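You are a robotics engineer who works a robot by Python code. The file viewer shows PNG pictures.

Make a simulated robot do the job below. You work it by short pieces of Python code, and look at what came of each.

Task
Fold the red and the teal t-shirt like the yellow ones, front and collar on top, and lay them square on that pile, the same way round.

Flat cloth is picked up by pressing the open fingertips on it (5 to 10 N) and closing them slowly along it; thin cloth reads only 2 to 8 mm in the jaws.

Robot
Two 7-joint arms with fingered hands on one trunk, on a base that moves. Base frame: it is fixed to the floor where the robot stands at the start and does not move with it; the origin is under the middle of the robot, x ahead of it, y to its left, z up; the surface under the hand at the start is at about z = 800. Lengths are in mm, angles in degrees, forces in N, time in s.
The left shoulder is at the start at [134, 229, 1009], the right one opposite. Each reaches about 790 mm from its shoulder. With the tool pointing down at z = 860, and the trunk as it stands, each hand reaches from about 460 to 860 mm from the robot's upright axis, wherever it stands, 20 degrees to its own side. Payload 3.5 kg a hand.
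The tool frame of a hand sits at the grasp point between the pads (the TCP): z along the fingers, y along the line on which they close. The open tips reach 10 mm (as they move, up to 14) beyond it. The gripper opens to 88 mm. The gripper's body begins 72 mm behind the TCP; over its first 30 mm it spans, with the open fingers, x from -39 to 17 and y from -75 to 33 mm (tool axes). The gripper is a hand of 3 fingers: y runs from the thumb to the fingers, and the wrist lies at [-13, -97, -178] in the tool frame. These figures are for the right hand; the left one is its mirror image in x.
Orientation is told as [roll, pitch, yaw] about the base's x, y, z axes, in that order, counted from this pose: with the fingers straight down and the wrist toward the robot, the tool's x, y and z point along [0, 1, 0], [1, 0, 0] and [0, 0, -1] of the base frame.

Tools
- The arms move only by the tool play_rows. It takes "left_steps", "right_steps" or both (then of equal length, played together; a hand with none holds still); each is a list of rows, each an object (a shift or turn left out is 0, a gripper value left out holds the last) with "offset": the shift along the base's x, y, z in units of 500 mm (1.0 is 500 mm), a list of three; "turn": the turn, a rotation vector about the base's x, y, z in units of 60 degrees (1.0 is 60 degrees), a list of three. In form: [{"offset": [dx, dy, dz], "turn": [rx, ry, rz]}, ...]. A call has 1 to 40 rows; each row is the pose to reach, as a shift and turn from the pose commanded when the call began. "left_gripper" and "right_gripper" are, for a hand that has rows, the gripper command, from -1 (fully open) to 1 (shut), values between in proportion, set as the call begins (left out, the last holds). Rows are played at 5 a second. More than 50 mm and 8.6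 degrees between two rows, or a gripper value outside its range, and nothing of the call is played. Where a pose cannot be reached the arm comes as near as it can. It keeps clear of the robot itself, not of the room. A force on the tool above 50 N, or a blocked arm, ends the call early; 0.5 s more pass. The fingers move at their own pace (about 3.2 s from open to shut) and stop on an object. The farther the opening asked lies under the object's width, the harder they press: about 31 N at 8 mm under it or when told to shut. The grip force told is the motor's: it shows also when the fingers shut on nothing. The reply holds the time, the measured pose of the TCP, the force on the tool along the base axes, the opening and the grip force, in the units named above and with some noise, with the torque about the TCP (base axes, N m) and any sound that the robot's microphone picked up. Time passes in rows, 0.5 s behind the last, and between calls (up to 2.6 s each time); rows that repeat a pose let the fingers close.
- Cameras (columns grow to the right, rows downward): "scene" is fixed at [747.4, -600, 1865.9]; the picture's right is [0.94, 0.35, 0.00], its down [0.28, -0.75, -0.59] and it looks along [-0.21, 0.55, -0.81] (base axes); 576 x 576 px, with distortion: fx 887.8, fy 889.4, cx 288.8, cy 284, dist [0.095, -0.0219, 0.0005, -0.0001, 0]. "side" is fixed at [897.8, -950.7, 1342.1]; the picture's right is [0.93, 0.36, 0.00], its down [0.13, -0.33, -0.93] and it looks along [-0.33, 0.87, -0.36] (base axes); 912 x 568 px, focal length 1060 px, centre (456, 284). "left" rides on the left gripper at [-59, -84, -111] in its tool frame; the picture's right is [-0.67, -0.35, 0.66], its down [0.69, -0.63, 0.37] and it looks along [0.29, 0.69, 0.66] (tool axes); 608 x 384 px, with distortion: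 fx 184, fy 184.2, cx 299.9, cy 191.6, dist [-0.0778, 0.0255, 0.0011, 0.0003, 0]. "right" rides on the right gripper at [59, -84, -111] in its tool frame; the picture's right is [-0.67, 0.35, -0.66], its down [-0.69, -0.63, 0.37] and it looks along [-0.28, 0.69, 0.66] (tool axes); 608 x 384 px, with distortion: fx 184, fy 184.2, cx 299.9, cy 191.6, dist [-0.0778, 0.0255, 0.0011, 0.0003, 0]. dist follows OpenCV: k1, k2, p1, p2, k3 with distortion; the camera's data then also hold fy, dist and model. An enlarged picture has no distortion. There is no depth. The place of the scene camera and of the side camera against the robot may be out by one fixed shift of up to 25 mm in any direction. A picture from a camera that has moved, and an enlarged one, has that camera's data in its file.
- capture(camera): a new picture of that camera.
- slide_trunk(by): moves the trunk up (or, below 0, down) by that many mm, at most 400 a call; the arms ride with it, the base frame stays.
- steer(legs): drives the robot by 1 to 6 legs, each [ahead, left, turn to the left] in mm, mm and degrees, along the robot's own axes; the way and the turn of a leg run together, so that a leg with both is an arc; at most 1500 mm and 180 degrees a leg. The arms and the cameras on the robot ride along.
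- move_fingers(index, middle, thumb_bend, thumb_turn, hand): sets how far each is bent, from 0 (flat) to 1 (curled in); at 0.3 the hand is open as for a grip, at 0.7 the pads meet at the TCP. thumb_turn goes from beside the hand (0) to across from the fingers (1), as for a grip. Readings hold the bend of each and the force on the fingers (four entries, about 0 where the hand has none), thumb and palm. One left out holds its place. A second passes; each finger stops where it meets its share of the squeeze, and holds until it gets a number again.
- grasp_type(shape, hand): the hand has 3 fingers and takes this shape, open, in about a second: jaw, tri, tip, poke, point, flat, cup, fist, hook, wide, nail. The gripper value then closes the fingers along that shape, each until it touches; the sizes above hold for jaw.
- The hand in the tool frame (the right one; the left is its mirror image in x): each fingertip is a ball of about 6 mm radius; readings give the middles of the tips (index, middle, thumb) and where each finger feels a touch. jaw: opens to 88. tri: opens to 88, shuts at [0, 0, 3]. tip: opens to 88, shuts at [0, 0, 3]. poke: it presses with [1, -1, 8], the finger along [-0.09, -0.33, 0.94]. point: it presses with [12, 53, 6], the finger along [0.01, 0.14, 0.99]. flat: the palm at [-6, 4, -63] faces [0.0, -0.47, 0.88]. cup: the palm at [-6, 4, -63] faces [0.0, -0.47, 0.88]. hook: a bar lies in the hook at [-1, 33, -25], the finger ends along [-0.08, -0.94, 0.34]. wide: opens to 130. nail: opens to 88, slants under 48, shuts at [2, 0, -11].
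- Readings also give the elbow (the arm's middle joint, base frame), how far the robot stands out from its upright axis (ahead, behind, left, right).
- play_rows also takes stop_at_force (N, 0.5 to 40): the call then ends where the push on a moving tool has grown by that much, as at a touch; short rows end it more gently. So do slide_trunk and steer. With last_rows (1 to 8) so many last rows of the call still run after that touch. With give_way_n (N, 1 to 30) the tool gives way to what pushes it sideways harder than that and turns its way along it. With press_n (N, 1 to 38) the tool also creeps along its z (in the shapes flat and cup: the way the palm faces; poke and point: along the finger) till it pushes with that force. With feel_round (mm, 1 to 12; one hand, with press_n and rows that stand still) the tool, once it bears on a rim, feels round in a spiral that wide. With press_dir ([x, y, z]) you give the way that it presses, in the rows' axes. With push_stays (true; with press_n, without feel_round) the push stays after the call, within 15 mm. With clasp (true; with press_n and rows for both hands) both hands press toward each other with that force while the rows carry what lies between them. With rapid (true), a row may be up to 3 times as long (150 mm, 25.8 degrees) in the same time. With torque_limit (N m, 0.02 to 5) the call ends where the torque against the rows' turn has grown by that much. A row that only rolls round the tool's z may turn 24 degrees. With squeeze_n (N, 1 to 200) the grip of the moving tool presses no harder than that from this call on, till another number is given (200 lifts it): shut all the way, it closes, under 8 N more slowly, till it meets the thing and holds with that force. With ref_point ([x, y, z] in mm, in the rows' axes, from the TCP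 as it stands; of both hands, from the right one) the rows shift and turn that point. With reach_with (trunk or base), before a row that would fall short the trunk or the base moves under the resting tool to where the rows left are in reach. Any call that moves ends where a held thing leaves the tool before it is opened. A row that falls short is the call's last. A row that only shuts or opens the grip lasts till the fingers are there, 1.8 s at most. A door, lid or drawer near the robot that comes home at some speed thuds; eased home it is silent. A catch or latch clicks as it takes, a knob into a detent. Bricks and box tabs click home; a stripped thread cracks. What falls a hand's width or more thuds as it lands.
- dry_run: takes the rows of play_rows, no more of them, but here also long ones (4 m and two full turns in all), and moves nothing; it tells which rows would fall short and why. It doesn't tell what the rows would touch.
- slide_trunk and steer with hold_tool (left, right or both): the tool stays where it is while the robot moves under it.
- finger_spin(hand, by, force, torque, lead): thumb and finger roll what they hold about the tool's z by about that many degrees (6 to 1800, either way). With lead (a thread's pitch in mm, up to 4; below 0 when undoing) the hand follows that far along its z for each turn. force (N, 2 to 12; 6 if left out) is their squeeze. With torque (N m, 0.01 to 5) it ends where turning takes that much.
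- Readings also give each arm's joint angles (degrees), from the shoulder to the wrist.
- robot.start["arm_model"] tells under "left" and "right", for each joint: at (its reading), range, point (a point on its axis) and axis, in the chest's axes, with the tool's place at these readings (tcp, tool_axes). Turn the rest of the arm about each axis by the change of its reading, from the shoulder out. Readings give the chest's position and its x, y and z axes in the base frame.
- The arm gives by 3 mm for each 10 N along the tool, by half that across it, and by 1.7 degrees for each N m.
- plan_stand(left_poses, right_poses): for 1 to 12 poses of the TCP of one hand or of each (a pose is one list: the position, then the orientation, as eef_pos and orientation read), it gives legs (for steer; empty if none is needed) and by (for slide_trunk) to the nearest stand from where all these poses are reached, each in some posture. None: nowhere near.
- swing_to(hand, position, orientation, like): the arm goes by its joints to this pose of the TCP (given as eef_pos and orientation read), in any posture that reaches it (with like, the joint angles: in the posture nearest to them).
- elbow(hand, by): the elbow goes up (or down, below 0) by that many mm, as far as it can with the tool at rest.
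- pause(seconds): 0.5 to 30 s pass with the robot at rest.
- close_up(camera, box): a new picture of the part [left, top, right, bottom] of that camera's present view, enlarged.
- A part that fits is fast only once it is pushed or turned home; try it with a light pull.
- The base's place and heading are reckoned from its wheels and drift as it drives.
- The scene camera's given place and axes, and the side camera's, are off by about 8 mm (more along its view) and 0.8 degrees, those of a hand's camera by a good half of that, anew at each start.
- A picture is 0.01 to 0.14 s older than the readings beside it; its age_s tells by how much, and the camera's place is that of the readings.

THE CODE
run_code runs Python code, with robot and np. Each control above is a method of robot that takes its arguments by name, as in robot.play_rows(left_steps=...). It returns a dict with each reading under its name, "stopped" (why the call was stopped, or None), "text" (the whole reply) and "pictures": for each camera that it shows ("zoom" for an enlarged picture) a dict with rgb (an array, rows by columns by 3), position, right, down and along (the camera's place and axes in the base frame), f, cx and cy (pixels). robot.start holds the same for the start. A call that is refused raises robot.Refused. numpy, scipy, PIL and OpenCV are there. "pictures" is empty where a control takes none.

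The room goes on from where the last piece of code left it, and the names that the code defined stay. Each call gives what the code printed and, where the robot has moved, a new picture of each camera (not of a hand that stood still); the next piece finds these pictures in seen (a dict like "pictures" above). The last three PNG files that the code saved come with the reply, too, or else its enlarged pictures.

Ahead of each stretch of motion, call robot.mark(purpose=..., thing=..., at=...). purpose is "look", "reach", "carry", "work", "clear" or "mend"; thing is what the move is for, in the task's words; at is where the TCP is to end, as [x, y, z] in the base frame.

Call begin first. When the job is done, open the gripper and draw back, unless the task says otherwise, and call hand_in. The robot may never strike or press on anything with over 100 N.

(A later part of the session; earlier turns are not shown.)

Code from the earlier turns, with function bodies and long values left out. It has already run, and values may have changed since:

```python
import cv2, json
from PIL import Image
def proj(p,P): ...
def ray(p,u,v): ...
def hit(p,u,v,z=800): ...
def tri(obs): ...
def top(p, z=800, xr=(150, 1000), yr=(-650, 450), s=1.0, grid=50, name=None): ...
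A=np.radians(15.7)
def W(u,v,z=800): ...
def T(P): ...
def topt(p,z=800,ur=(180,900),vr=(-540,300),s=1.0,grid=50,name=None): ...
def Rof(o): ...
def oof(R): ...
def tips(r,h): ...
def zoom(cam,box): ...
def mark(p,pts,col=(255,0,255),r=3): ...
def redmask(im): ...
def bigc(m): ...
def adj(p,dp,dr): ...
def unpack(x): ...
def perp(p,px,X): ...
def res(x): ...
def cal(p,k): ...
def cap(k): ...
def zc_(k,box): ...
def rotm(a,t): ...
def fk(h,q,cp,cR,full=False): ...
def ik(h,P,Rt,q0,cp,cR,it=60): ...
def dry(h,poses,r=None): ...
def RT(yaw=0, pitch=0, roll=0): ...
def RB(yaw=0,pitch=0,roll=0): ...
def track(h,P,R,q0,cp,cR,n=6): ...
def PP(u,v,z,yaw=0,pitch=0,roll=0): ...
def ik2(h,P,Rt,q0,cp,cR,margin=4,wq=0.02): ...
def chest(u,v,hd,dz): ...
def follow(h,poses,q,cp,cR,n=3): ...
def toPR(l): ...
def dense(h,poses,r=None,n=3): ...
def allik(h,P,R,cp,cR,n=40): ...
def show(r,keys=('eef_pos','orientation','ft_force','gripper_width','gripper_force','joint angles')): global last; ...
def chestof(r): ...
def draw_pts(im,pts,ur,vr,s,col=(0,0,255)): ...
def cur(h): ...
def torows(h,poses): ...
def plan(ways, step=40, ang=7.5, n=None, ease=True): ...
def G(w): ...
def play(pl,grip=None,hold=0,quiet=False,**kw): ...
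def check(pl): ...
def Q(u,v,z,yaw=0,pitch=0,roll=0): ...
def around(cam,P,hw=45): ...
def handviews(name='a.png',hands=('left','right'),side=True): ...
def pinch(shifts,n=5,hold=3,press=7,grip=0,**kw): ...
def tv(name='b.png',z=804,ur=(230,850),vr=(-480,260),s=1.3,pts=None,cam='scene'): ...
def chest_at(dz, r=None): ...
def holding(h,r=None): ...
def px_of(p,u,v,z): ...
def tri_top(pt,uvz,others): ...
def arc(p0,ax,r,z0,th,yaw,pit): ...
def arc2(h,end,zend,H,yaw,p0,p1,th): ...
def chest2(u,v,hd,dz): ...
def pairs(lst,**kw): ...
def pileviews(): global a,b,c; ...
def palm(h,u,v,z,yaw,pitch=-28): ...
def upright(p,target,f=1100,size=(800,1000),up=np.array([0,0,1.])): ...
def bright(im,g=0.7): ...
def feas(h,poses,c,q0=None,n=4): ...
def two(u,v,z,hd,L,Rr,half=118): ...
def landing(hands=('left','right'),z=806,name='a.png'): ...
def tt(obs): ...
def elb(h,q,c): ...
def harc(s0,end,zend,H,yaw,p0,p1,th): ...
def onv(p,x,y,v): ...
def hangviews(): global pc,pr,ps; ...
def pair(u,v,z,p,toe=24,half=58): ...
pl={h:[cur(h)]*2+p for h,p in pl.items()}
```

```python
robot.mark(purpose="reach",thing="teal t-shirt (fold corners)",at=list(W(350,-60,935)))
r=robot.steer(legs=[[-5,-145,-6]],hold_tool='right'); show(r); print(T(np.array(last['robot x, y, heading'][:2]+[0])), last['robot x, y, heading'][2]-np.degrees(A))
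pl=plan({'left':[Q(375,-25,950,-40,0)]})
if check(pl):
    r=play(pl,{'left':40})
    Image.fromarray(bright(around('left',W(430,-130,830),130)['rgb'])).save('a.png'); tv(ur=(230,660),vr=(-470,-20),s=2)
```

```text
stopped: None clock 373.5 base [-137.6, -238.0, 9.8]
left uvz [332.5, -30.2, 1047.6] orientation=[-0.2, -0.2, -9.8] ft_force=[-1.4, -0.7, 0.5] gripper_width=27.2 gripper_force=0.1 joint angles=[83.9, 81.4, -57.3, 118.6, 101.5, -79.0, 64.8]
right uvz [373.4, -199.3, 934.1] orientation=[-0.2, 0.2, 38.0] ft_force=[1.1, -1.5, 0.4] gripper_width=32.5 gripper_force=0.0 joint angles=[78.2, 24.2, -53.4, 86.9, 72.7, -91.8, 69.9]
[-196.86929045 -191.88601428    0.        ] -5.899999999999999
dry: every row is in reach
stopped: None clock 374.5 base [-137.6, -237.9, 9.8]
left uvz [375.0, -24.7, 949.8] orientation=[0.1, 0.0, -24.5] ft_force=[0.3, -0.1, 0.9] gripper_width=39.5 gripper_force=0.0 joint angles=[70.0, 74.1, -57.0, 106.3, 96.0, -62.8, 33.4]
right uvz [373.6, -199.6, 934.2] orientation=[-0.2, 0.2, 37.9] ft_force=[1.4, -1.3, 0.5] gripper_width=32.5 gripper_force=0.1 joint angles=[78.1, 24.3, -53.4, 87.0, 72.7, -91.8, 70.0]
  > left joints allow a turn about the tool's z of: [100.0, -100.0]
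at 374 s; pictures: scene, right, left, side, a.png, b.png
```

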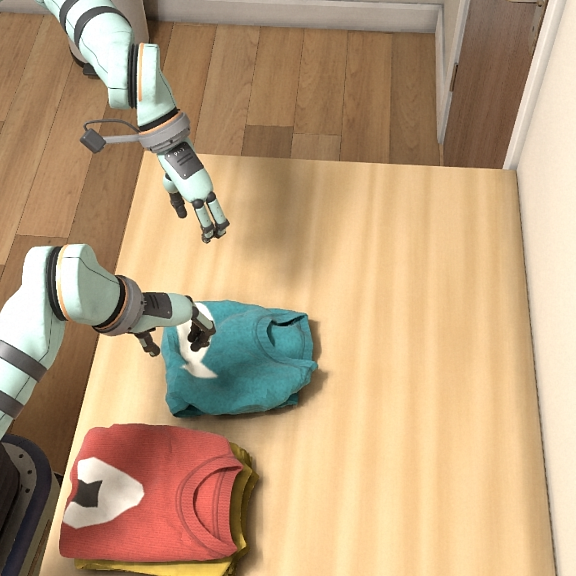

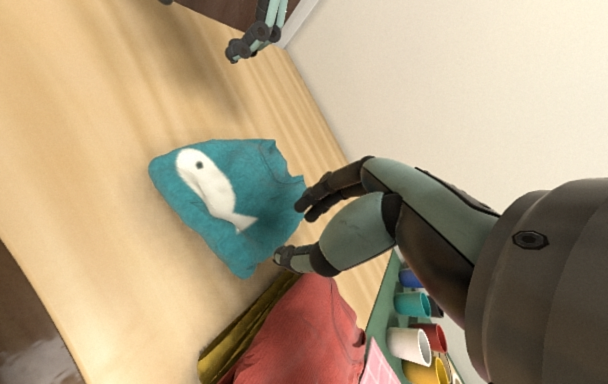

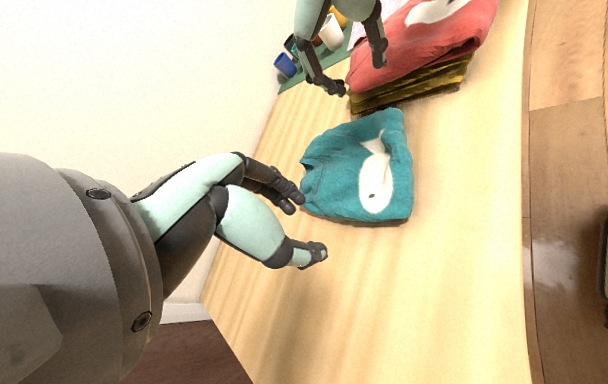

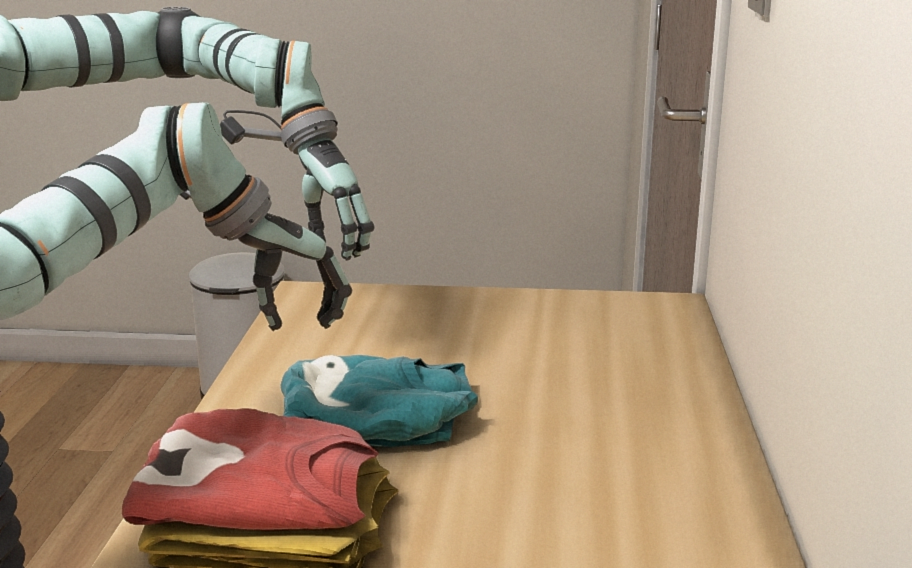

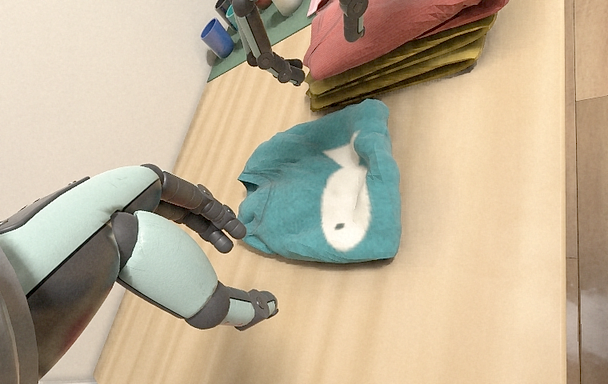

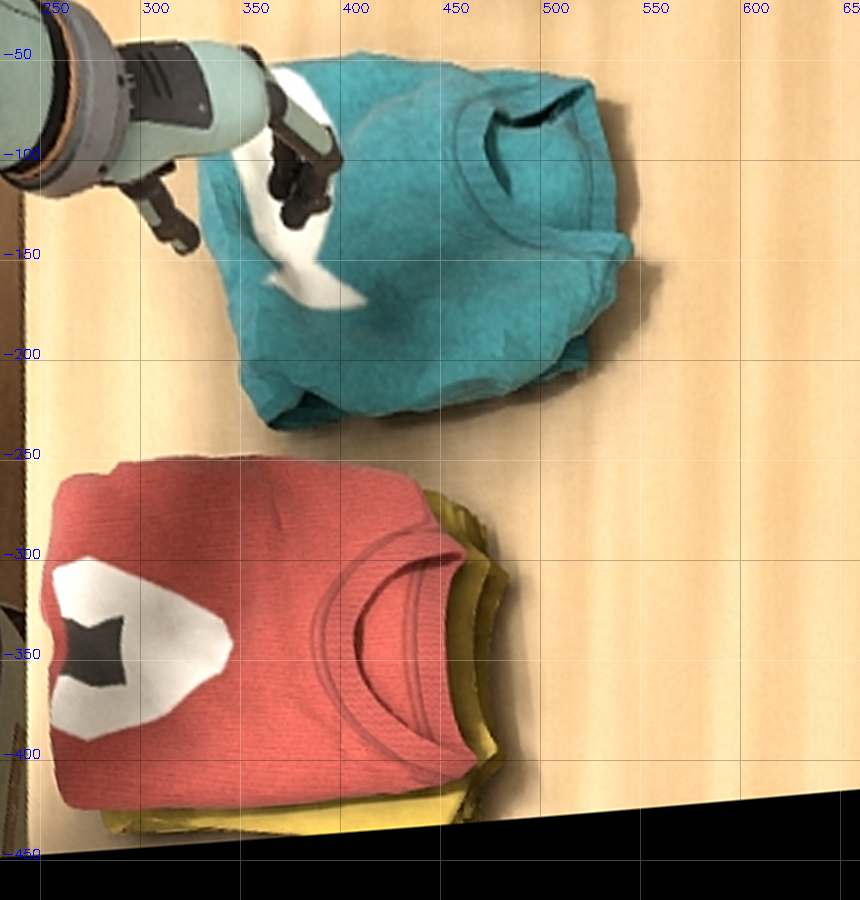

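```python
Lc=cap('left'); Rc=cap('right')
Image.fromarray(np.hstack([topt(Lc,z=815,ur=(290,570),vr=(-290,-10),s=2.6),topt(Rc,z=815,ur=(290,570),vr=(-290,-10),s=2.6)])).save('a.png')
rows=[]
for h in ('left','right'):
    tp=tips(last,h); P=tp.mean(0)
    rows.append(np.hstack([cv2.resize(mark(around('side',P,35),tp,r=6),(616,384)),cv2.resize(mark(around('scene',P,35),tp,r=6),(384,384))]))
Image.fromarray(np.vstack(rows)).save('b.png')
pl_=zc_('left',[290,95,430,235]); pr=zc_('right',[135,125,315,290])
Image.fromarray(np.vstack([bright(pl_['rgb'],0.9),bright(pr['rgb'])])).save('c.png')
```

```text
at 374 s; pictures: a.png, b.png, c.png
```

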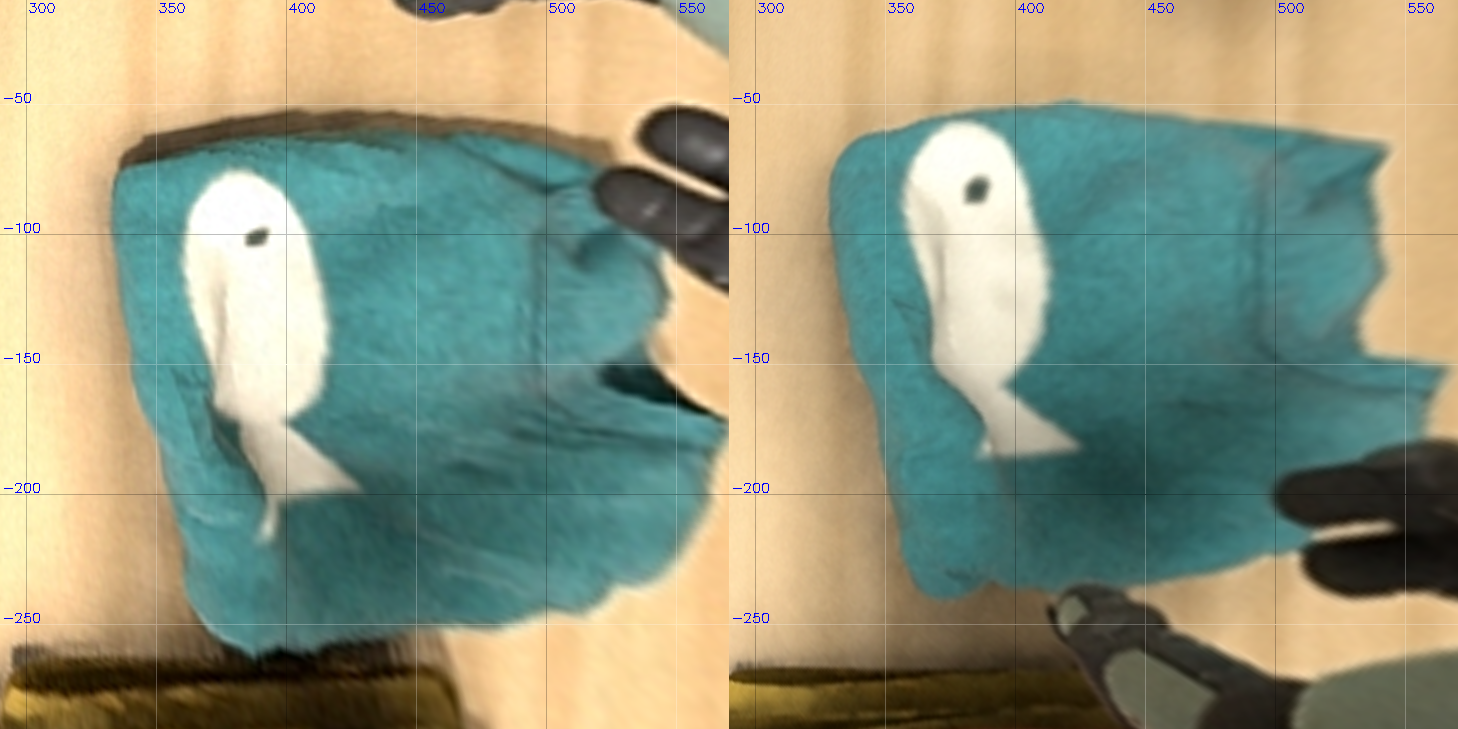

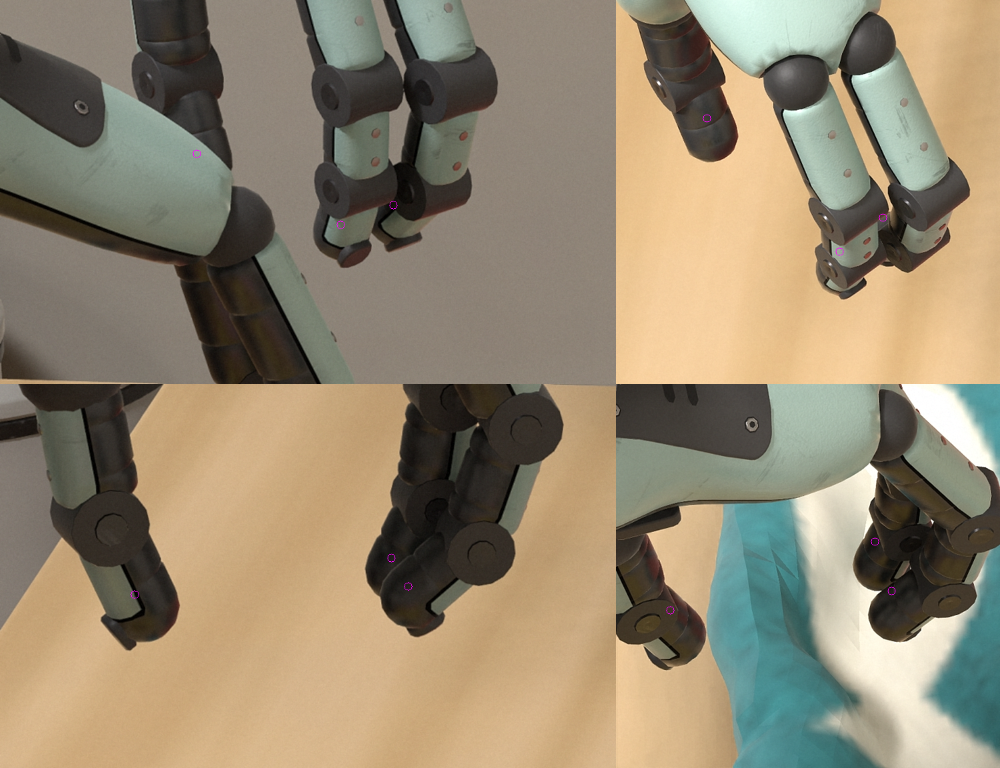

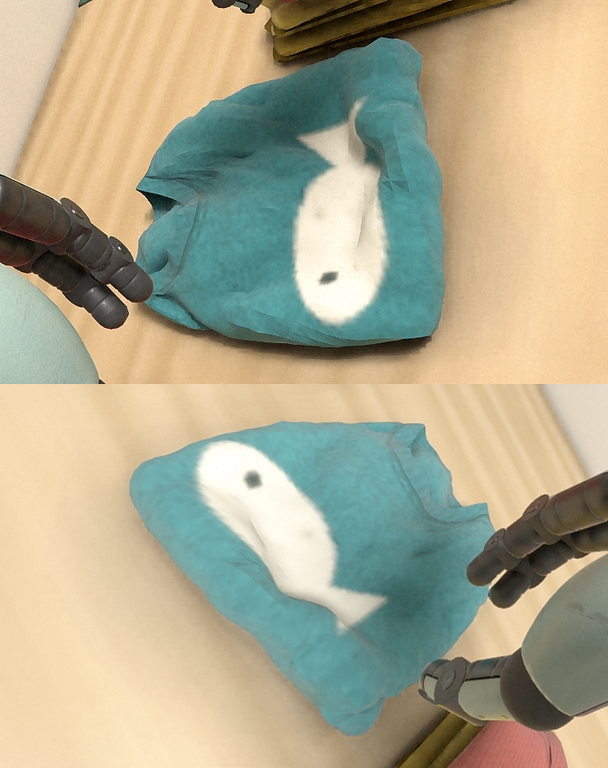

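```python
pl=plan({'left':[Q(356,-78,890,-20,-4),Q(350,-88,852,-14,-7)],'right':[Q(373,-206,890,32,-4),Q(372,-209,852,35,-7)]},step=25)
if check(pl):
    r=play(pl,{'left':40,'right':40}); print(T(last['right_elbow']),T(last['left_elbow']))
    landing(z=808)
```

```text
dry: every row is in reach
stopped: None clock 376.0 base [-137.6, -237.9, 9.8]
left uvz [350.0, -89.7, 852.2] orientation=[-0.1, -7.1, 2.1] ft_force=[0.0, 0.8, -0.3] gripper_width=39.5 gripper_force=0.0 joint angles=[60.9, 58.5, -63.4, 116.0, 51.8, -78.8, 93.9]
right uvz [372.0, -209.9, 852.1] orientation=[0.1, -7.1, 50.8] ft_force=[0.9, 0.2, 1.3] gripper_width=38.6 gripper_force=0.0 joint angles=[65.2, 26.6, -54.5, 88.0, 59.5, -67.6, 46.7]
  > left joints allow a turn about the tool's z of: [40.0, -60.0]
  > right joints allow a turn about the tool's z of: [110.0, -90.0]
[ 109.63996001 -519.03283053  995.        ] [ 132.72283977  217.1880471  1052.        ]
left [[374.0, -100.0, 808.0], [378.0, -87.0, 808.0], [325.0, -83.0, 808.0]]
right [[391.0, -190.0, 808.0], [399.0, -202.0, 808.0], [350.0, -224.0, 808.0]]
at 376 s; pictures: scene, right, left, side, a.png
```

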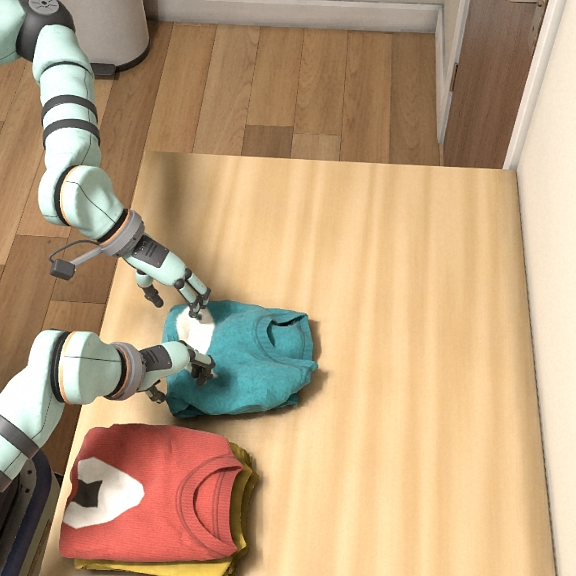

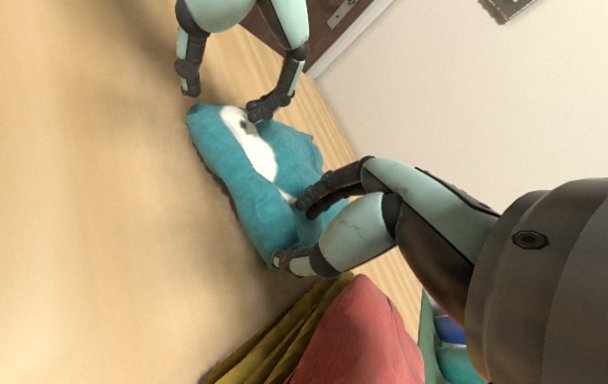

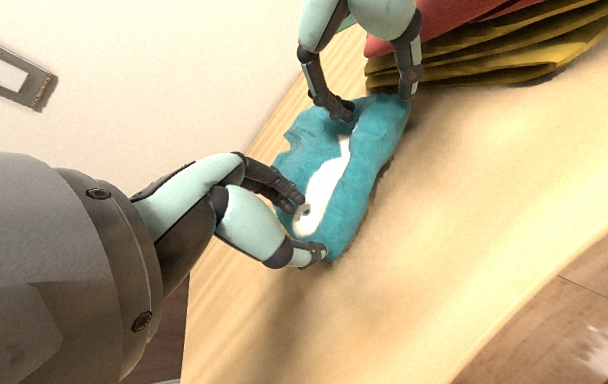

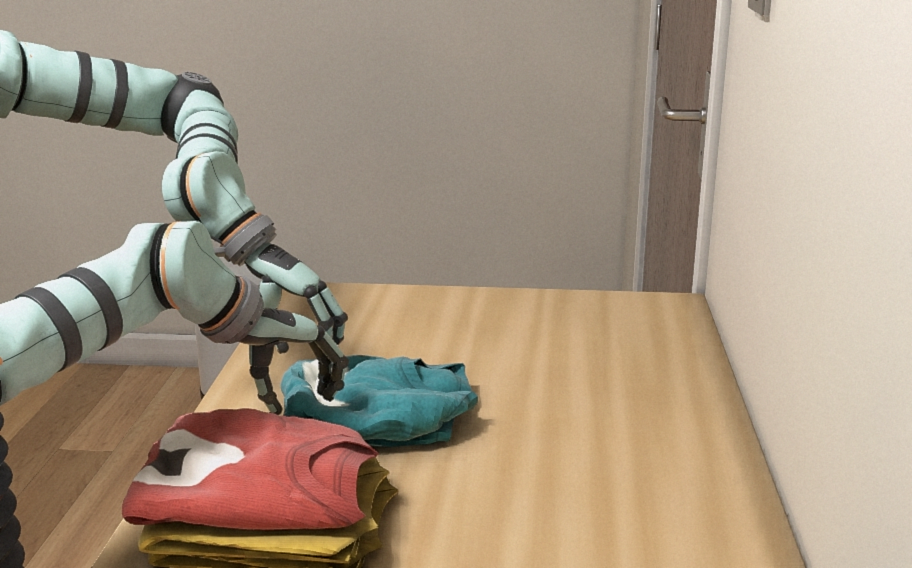

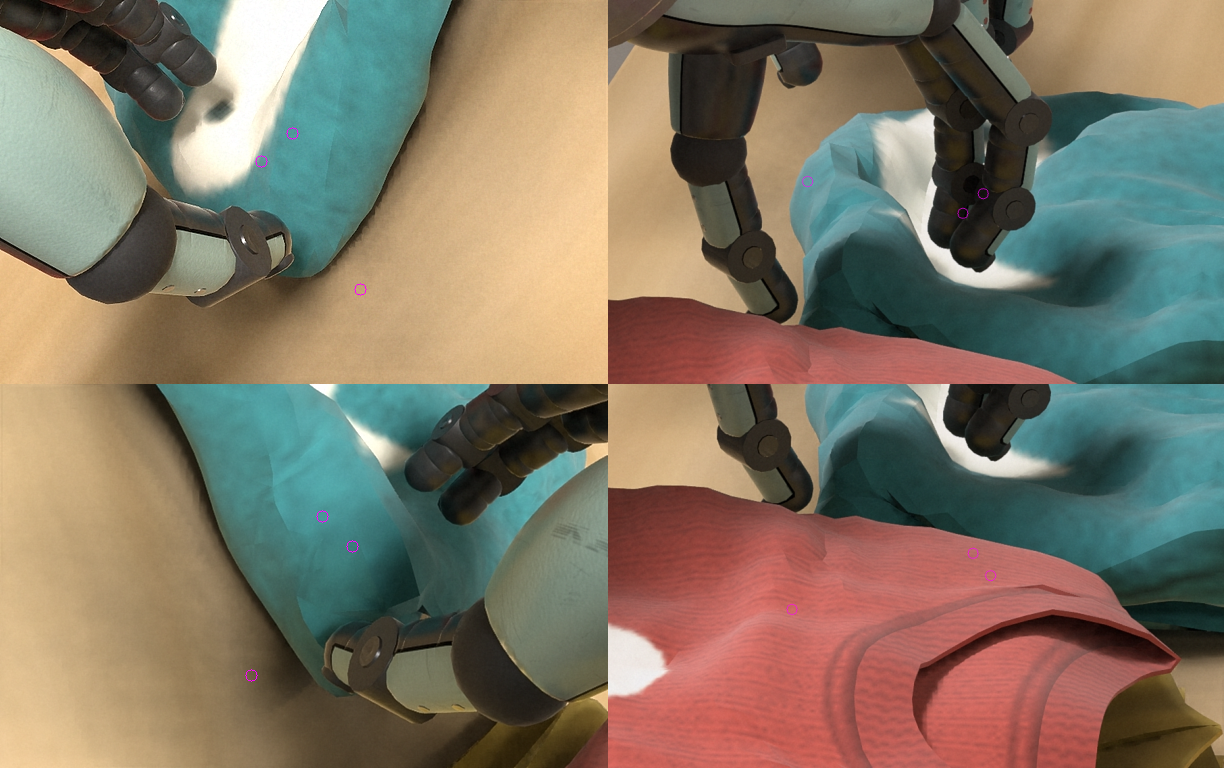

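```python
pl=plan({'left':[Q(351,-91,820,-14,-7)],'right':[Q(374,-208,820,35,-7)]},step=14)
r=play(pl)
r=play({h:[cur(h)]*6 for h in('left','right')},press_n=8)
def hy(h): 
    y=cur(h)[1][:,1].copy(); y[2]=0; return y/np.linalg.norm(y)
r=pinch({'left':hy('left')*15,'right':hy('right')*15},n=6,hold=4,press=7)
print(holding('left'),holding('right'))
handviews()
```

```text
stopped: None clock 377.1 base [-137.6, -237.9, 9.8]
left uvz [350.7, -91.0, 819.9] orientation=[-0.1, -7.0, 1.5] ft_force=[-0.6, -0.1, -0.1] gripper_width=39.8 gripper_force=0.0 joint angles=[57.8, 56.1, -64.6, 112.7, 46.3, -75.0, 92.5]
right uvz [373.6, -207.6, 820.6] orientation=[0.1, -7.1, 50.8] ft_force=[0.4, 0.6, 1.4] gripper_width=38.6 gripper_force=0.1 joint angles=[63.0, 24.7, -55.7, 84.3, 55.8, -63.2, 44.2]
  > left joints allow a turn about the tool's z of: [40.0, -70.0]
  > right joints allow a turn about the tool's z of: [100.0, -80.0]
stopped: None clock 378.8 base [-137.6, -237.9, 9.8]
left uvz [351.5, -91.3, 813.6] orientation=[-0.1, -7.2, 1.5] ft_force=[-2.0, -0.2, 8.7] gripper_width=39.8 gripper_force=0.0 joint angles=[57.2, 55.4, -64.8, 111.4, 44.9, -73.9, 92.0]
right uvz [373.6, -207.1, 816.0] orientation=[0.1, -7.4, 50.7] ft_force=[1.3, -1.2, 6.4] gripper_width=39.2 gripper_force=0.0 joint angles=[62.6, 24.2, -55.8, 83.3, 55.0, -62.0, 43.7]
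  > left joints allow a turn about the tool's z of: [40.0, -100.0]
  > right joints allow a turn about the tool's z of: [100.0, -80.0]
stopped: None clock 381.4 base [-137.6, -237.9, 9.8]
left uvz [366.4, -94.5, 815.6] orientation=[0.0, -7.3, 1.5] ft_force=[1.3, -1.3, 7.0] gripper_width=0.0 gripper_force=30.9 joint angles=[58.5, 54.2, -64.5, 108.3, 45.8, -72.5, 90.0]
right uvz [385.8, -198.4, 818.4] orientation=[0.2, -7.3, 50.7] ft_force=[1.8, 0.8, 6.4] gripper_width=0.0 gripper_force=31.0 joint angles=[64.5, 22.1, -55.8, 79.1, 56.1, -61.0, 41.9]
  > left joints allow a turn about the tool's z of: [40.0, -110.0]
  > right joints allow a turn about the tool's z of: [100.0, -70.0]
left [0.0, 0.1, 0.0, 0.0, 0.1, 0.0] [[-5.1, 7.2, 3.6], [9.2, 7.1, 4.8], [0.8, -6.8, 2.9]]
right [0.0, 0.0, 0.0, 0.0, 0.0, 0.1] [[6.2, 5.5, 3.1], [-8.9, 7.0, 3.9], [1.0, -8.4, 3.0]]
13.9 14.7
at 382 s; pictures: scene, right, left, side, a.png
```

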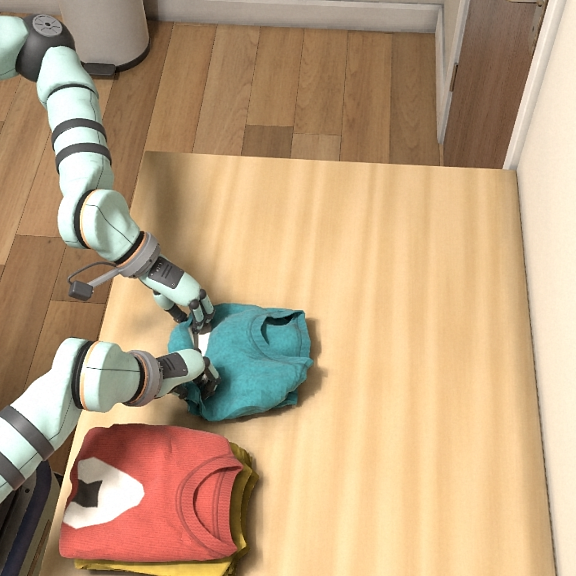

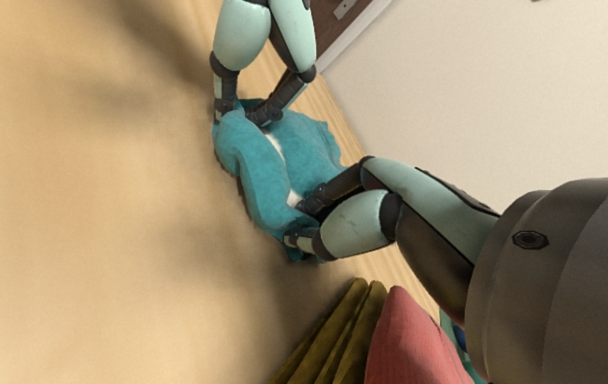

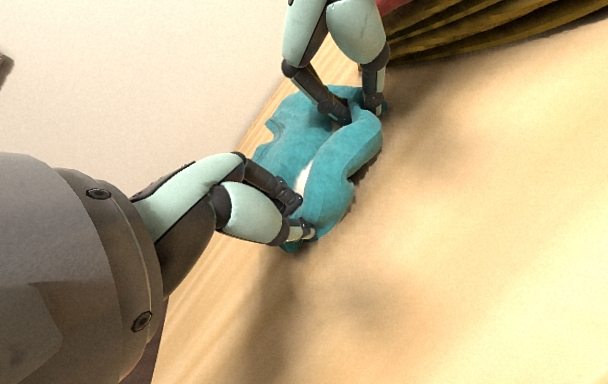

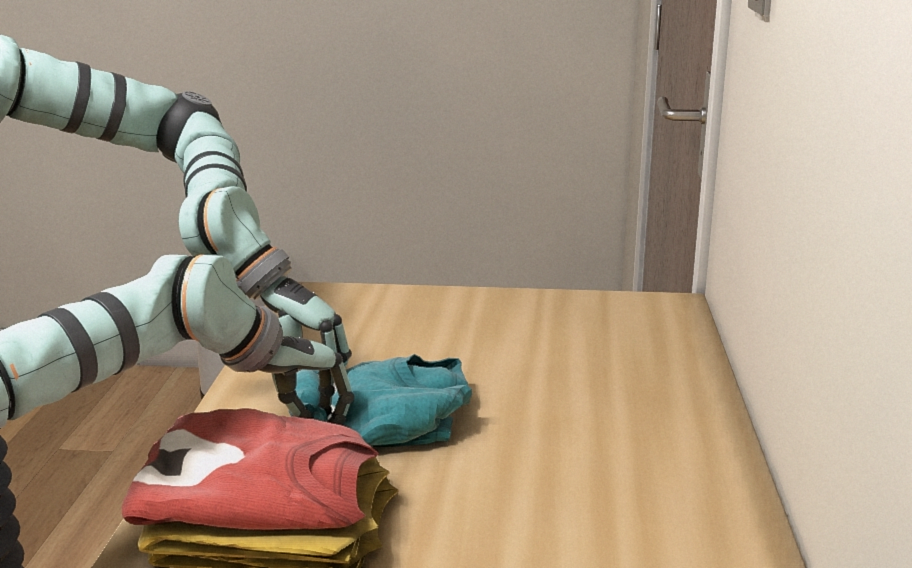

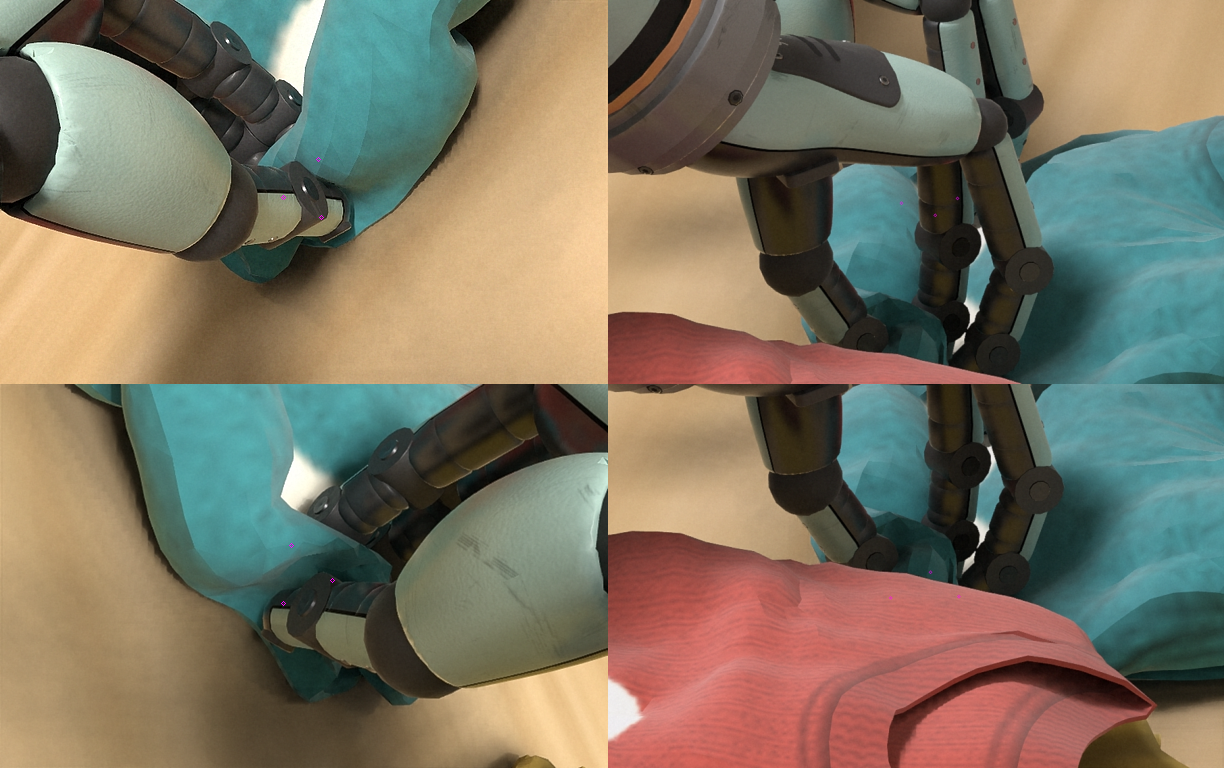

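```python
def pr2(u,v,z,hd,p,half,toe=23):
    s=np.array([-np.sin(np.radians(hd)),np.cos(np.radians(hd))])
    return Q(u+half*s[0],v+half*s[1],z,hd-toe,p),Q(u-half*s[0],v-half*s[1],z,hd+toe,p)
def pplan(ws,**k): return plan({'left':[w[0] for w in ws],'right':[w[1] for w in ws]},**k)
robot.mark(purpose="carry",thing="teal t-shirt",at=list(W(485,-420,1062)))
ws=[pr2(383,-146,860,10,-8,56,24),pr2(420,-146,940,8,-10,60),pr2(470,-150,1010,5,-12,62),pr2(485,-230,1060,3,-14,62),pr2(488,-358,1062,2,-15,62)]
pl=pplan(ws,step=30)
if check(pl):
    r=play(pl,hold=2); print(holding('left'),holding('right'),T(last['right_elbow'])); hangviews()
```

```text
dry: every row is in reach
stopped: None clock 385.3 base [-137.6, -237.9, 9.8]
left uvz [485.7, -297.0, 1058.9] orientation=[-0.1, -14.6, -5.4] ft_force=[0.4, -1.7, -0.7] gripper_width=0.0 gripper_force=31.2 joint angles=[97.0, 25.9, -59.6, 65.4, 69.2, -76.2, 69.5]
right uvz [491.4, -421.0, 1059.0] orientation=[-0.3, -14.4, 40.9] ft_force=[0.0, 1.6, 0.3] gripper_width=0.0 gripper_force=30.5 joint angles=[78.5, 43.3, -33.4, 69.3, 86.6, -74.6, 22.2]
  > left joints allow a turn about the tool's z of: [60.0, -60.0]
  > right joints allow a turn about the tool's z of: [110.0, -50.0]
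13.9 13.8 [ 118.43391866 -583.82994691 1101.        ]
at 386 s; pictures: scene, right, left, side, a.png, b.png, c.png
```

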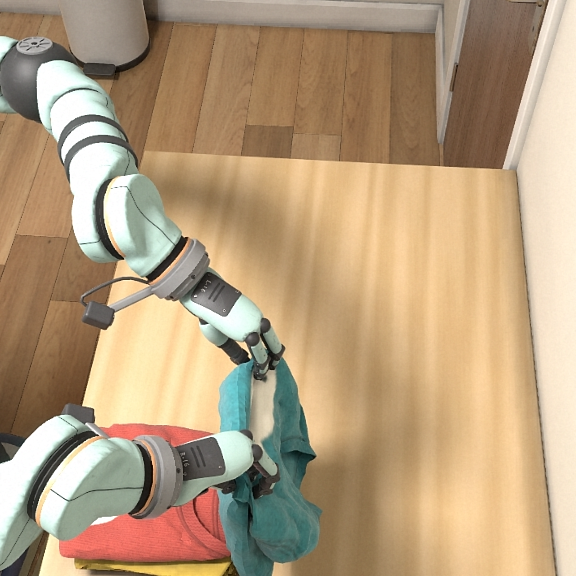

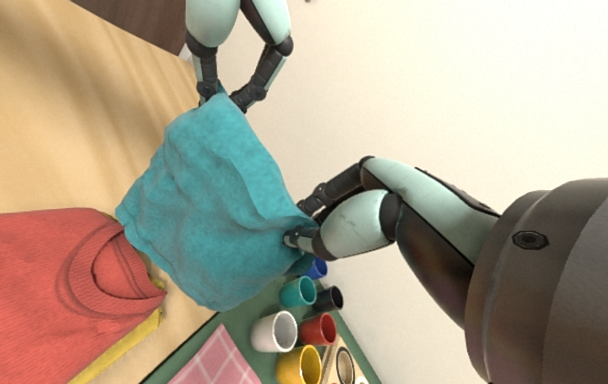

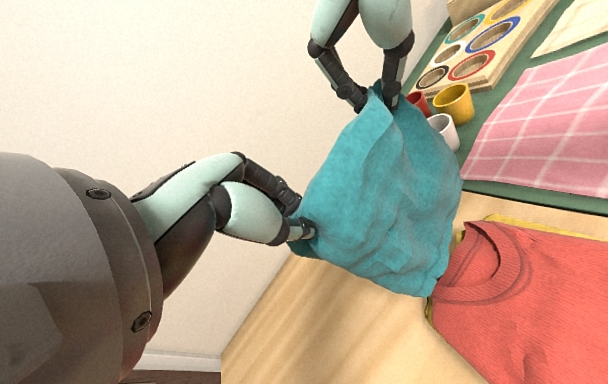

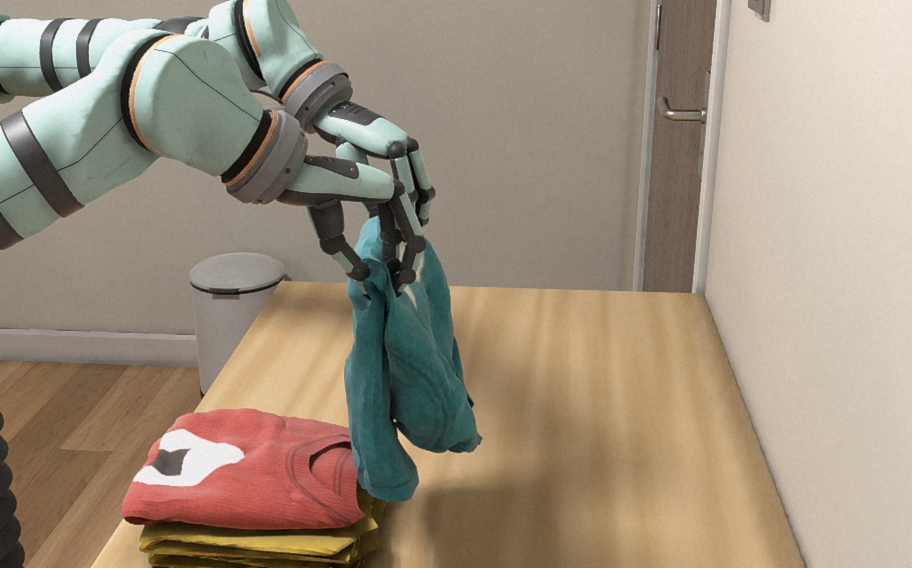

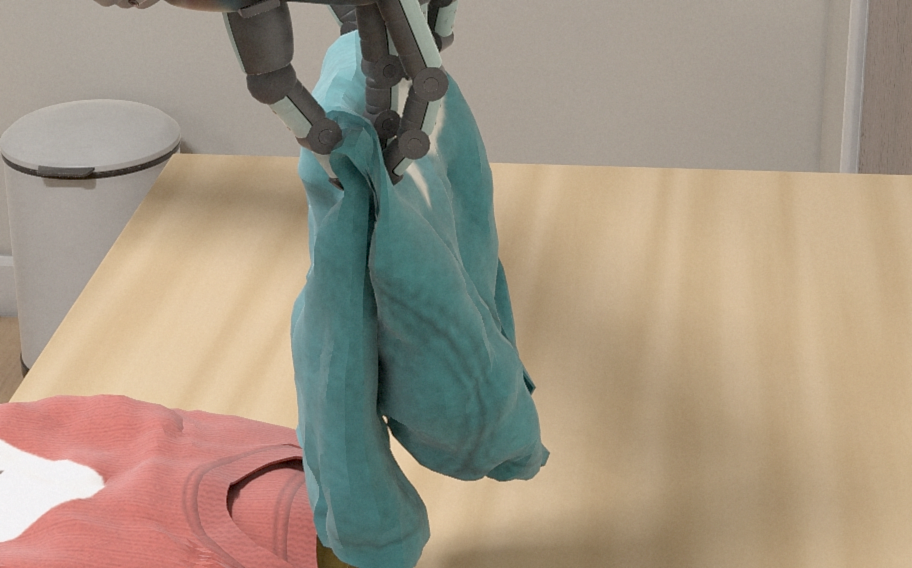

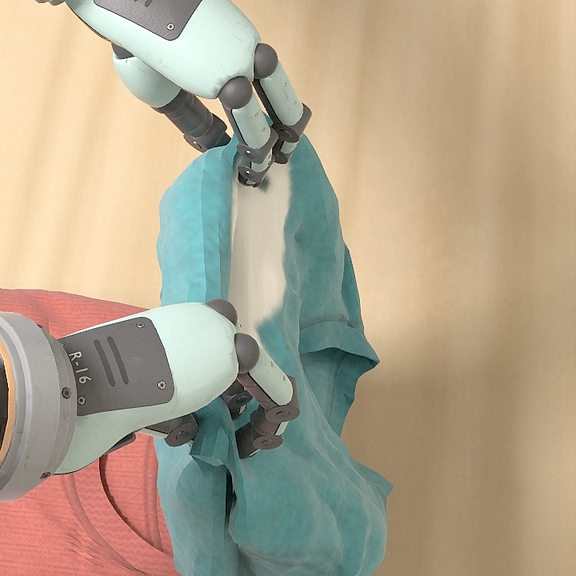

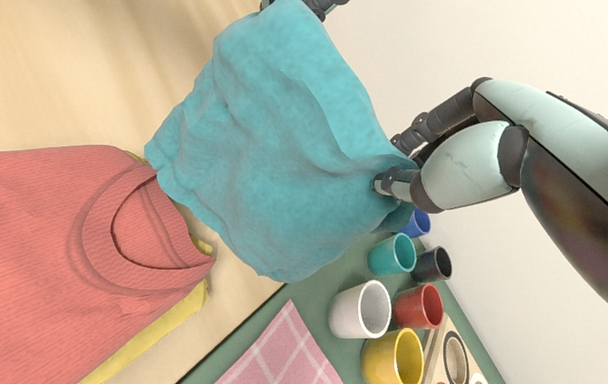

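```python
pr=zc_('right',[80,160,290,330]); pl_=zc_('left',[340,150,560,330])
Image.fromarray(np.vstack([bright(pl_['rgb'],0.9),bright(pr['rgb'],0.9)])).save('a.png')
Lc=cap('left'); Rc=cap('right'); Sd=cap('side'); S=cap('scene')
print('hemL',tt([(Rc,115,213),(Lc,426,296)]))
print('hemR',tt([(Rc,215,311),(Lc,462,180)]),tt([(Rc,215,311),(Sd,398,501)]))
print('red tipR',tt([(Rc,166,296),(Lc,465,221)]))
pc=zc_('scene',[190,340,340,576]); Image.fromarray(bright(pc['rgb'])).save('b.png')
print('collar',tt([(Sd,482,438),(S,321,511)]),tt([(Sd,475,405),(S,316,457)]))
```

```text
hemL ([448.0, -304.0, 890.0], [3.6, 3.6])
hemR ([495.0, -466.0, 872.0], [2.0, 2.0]) ([498.0, -460.0, 890.0], [9.8, 9.8])
red tipR ([467.0, -414.0, 856.0], [3.7, 3.7])
collar ([566.0, -389.0, 913.0], [0.7, 0.7]) ([556.0, -326.0, 910.0], [0.5, 0.5])
at 386 s; pictures: a.png, b.png
```

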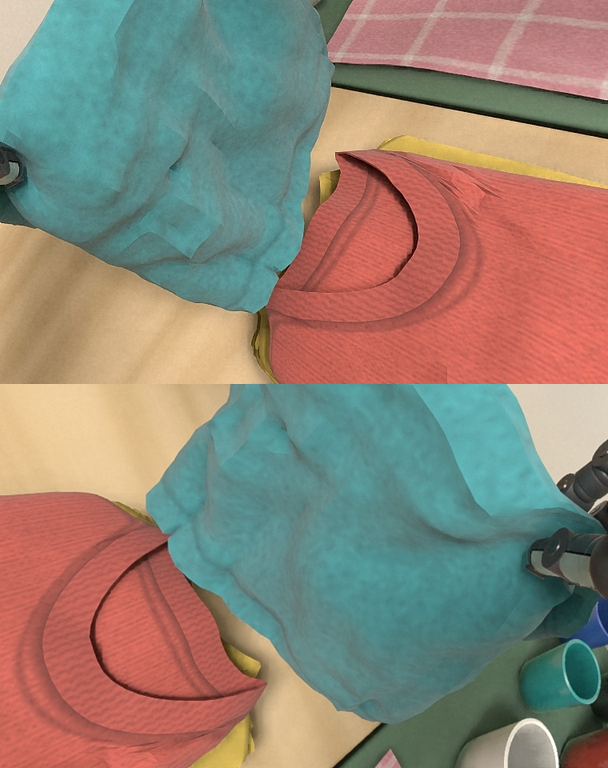

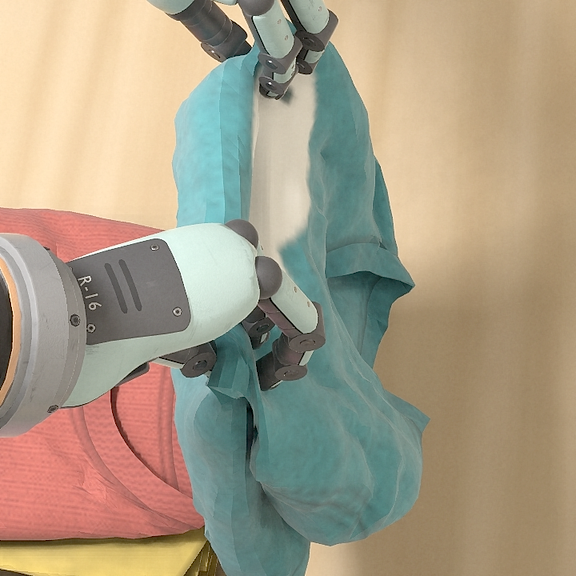

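```python
ws=[pr2(484,-342,1048,-8,-17,62),pr2(480,-340,1036,-11,-18,62)]
pl=pplan(ws,step=14,ang=4)
if check(pl):
    r=play(pl,hold=2); print(holding('left'),holding('right'),T(last['right_elbow']))
    pr=zc_('right',[60,150,300,340]); pl_=zc_('left',[330,140,570,340]); ps=zc_('side',[250,340,530,540])
    Image.fromarray(np.vstack([bright(pl_['rgb'],0.9),bright(pr['rgb'],0.9)])).save('a.png'); Image.fromarray(bright(ps['rgb'])).save('b.png')
```

```text
dry: every row is in reach
stopped: None clock 387.6 base [-137.6, -237.9, 9.8]
left uvz [491.9, -278.9, 1036.7] orientation=[-0.1, -17.9, -18.1] ft_force=[0.4, -1.5, -1.0] gripper_width=0.0 gripper_force=31.4 joint angles=[90.9, 31.9, -58.4, 70.0, 70.4, -61.3, 50.9]
right uvz [468.1, -400.9, 1034.9] orientation=[-0.2, -18.1, 27.6] ft_force=[0.5, 2.8, 0.8] gripper_width=0.0 gripper_force=31.3 joint angles=[73.2, 46.0, -38.7, 87.1, 67.6, -74.7, 52.2]
  > left joints allow a turn about the tool's z of: [60.0, -80.0]
  > right joints allow a turn about the tool's z of: [120.0, -80.0]
13.7 13.8 [ 103.12439183 -601.34046913 1079.        ]
at 389 s; pictures: scene, right, left, side, a.png, b.png
```

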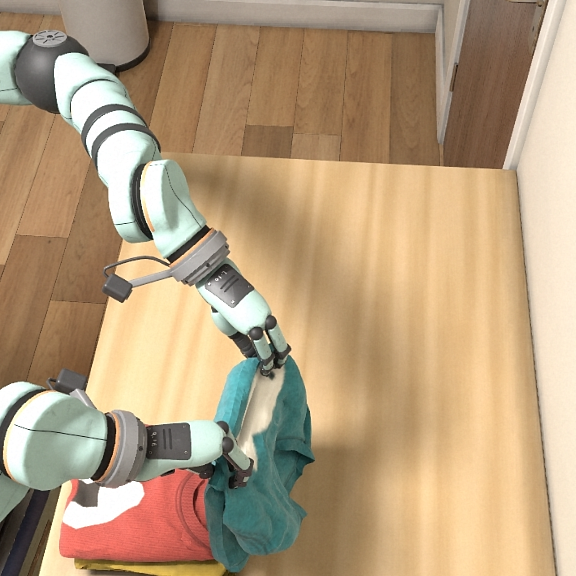

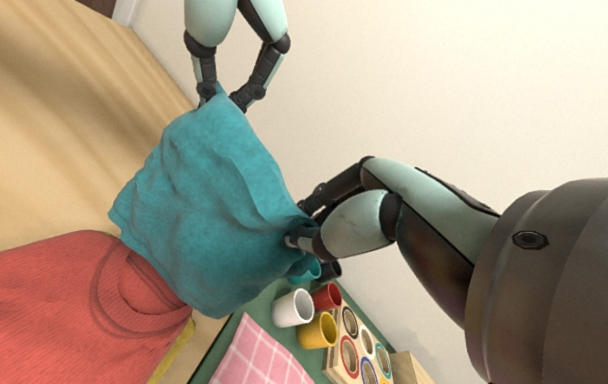

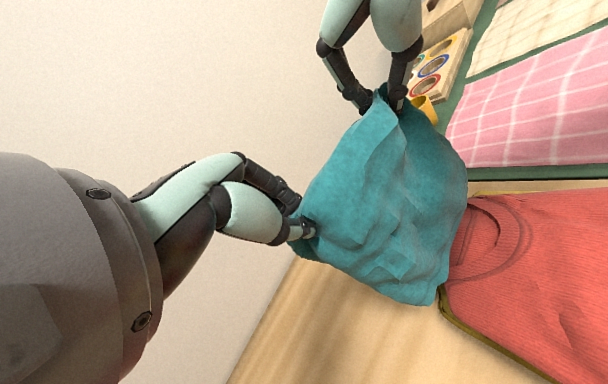

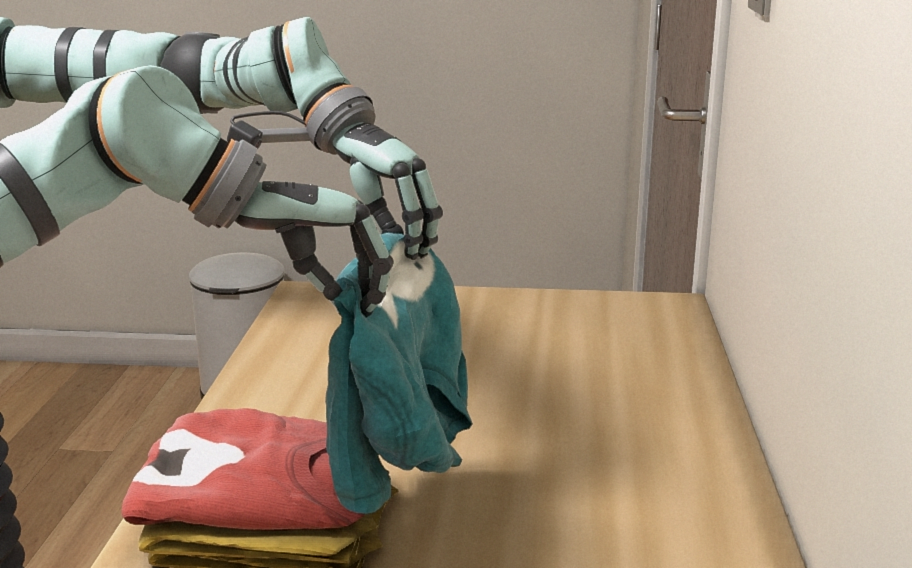

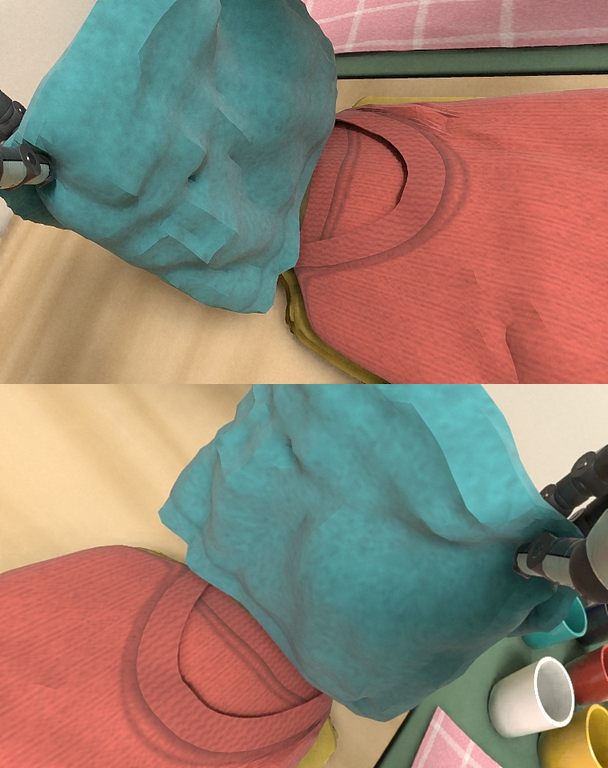

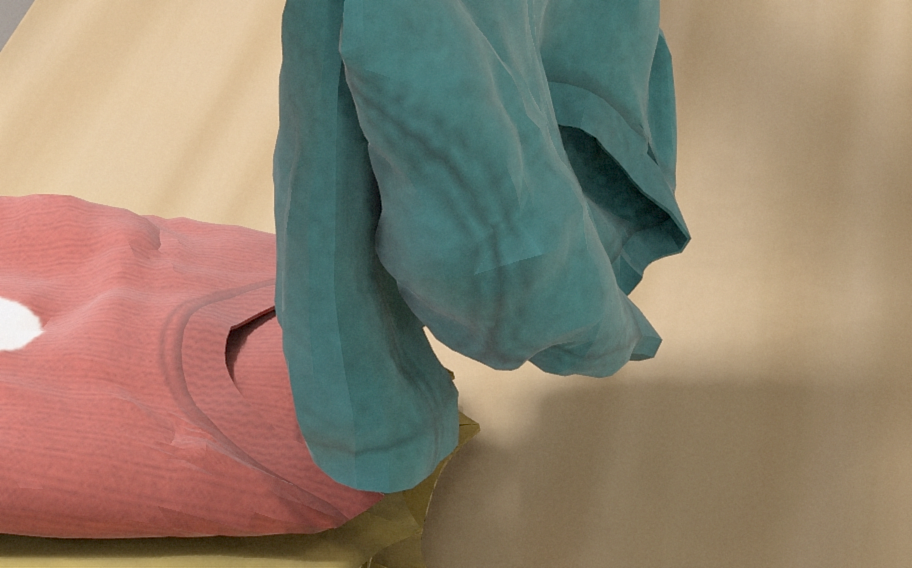

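```python
print('hemL',tt([(pr,160,130),(pl_,266,311)]))
print('notch',tt([(pr,188,160),(pl_,279,274)]),tt([(pr,187,182),(pl_,298,264)]))
print('hemR',tt([(pr,365,332),(pl_,337,70)]),tt([(pr,385,337),(ps,375,491)]), tt([(pr,335,318),(ps,312,455)]))
print('red neck',tt([(pr,180,278),(pl_,407,170)]))
pc=zc_('scene',[170,440,320,576]); Image.fromarray(bright(pc['rgb'])).save('b.png')
```

```text
hemL ([454.0, -276.0, 875.0], [3.4, 3.4])
notch ([453.0, -298.0, 876.0], [3.3, 3.3]) ([447.0, -307.0, 873.0], [3.3, 3.3])
hemR ([451.0, -430.0, 888.0], [3.2, 3.2]) ([469.0, -445.0, 869.0], [7.5, 7.5]) ([452.0, -416.0, 865.0], [0.5, 0.5])
red neck ([404.0, -351.0, 925.0], [2.7, 2.7])
at 389 s; pictures: b.png
```

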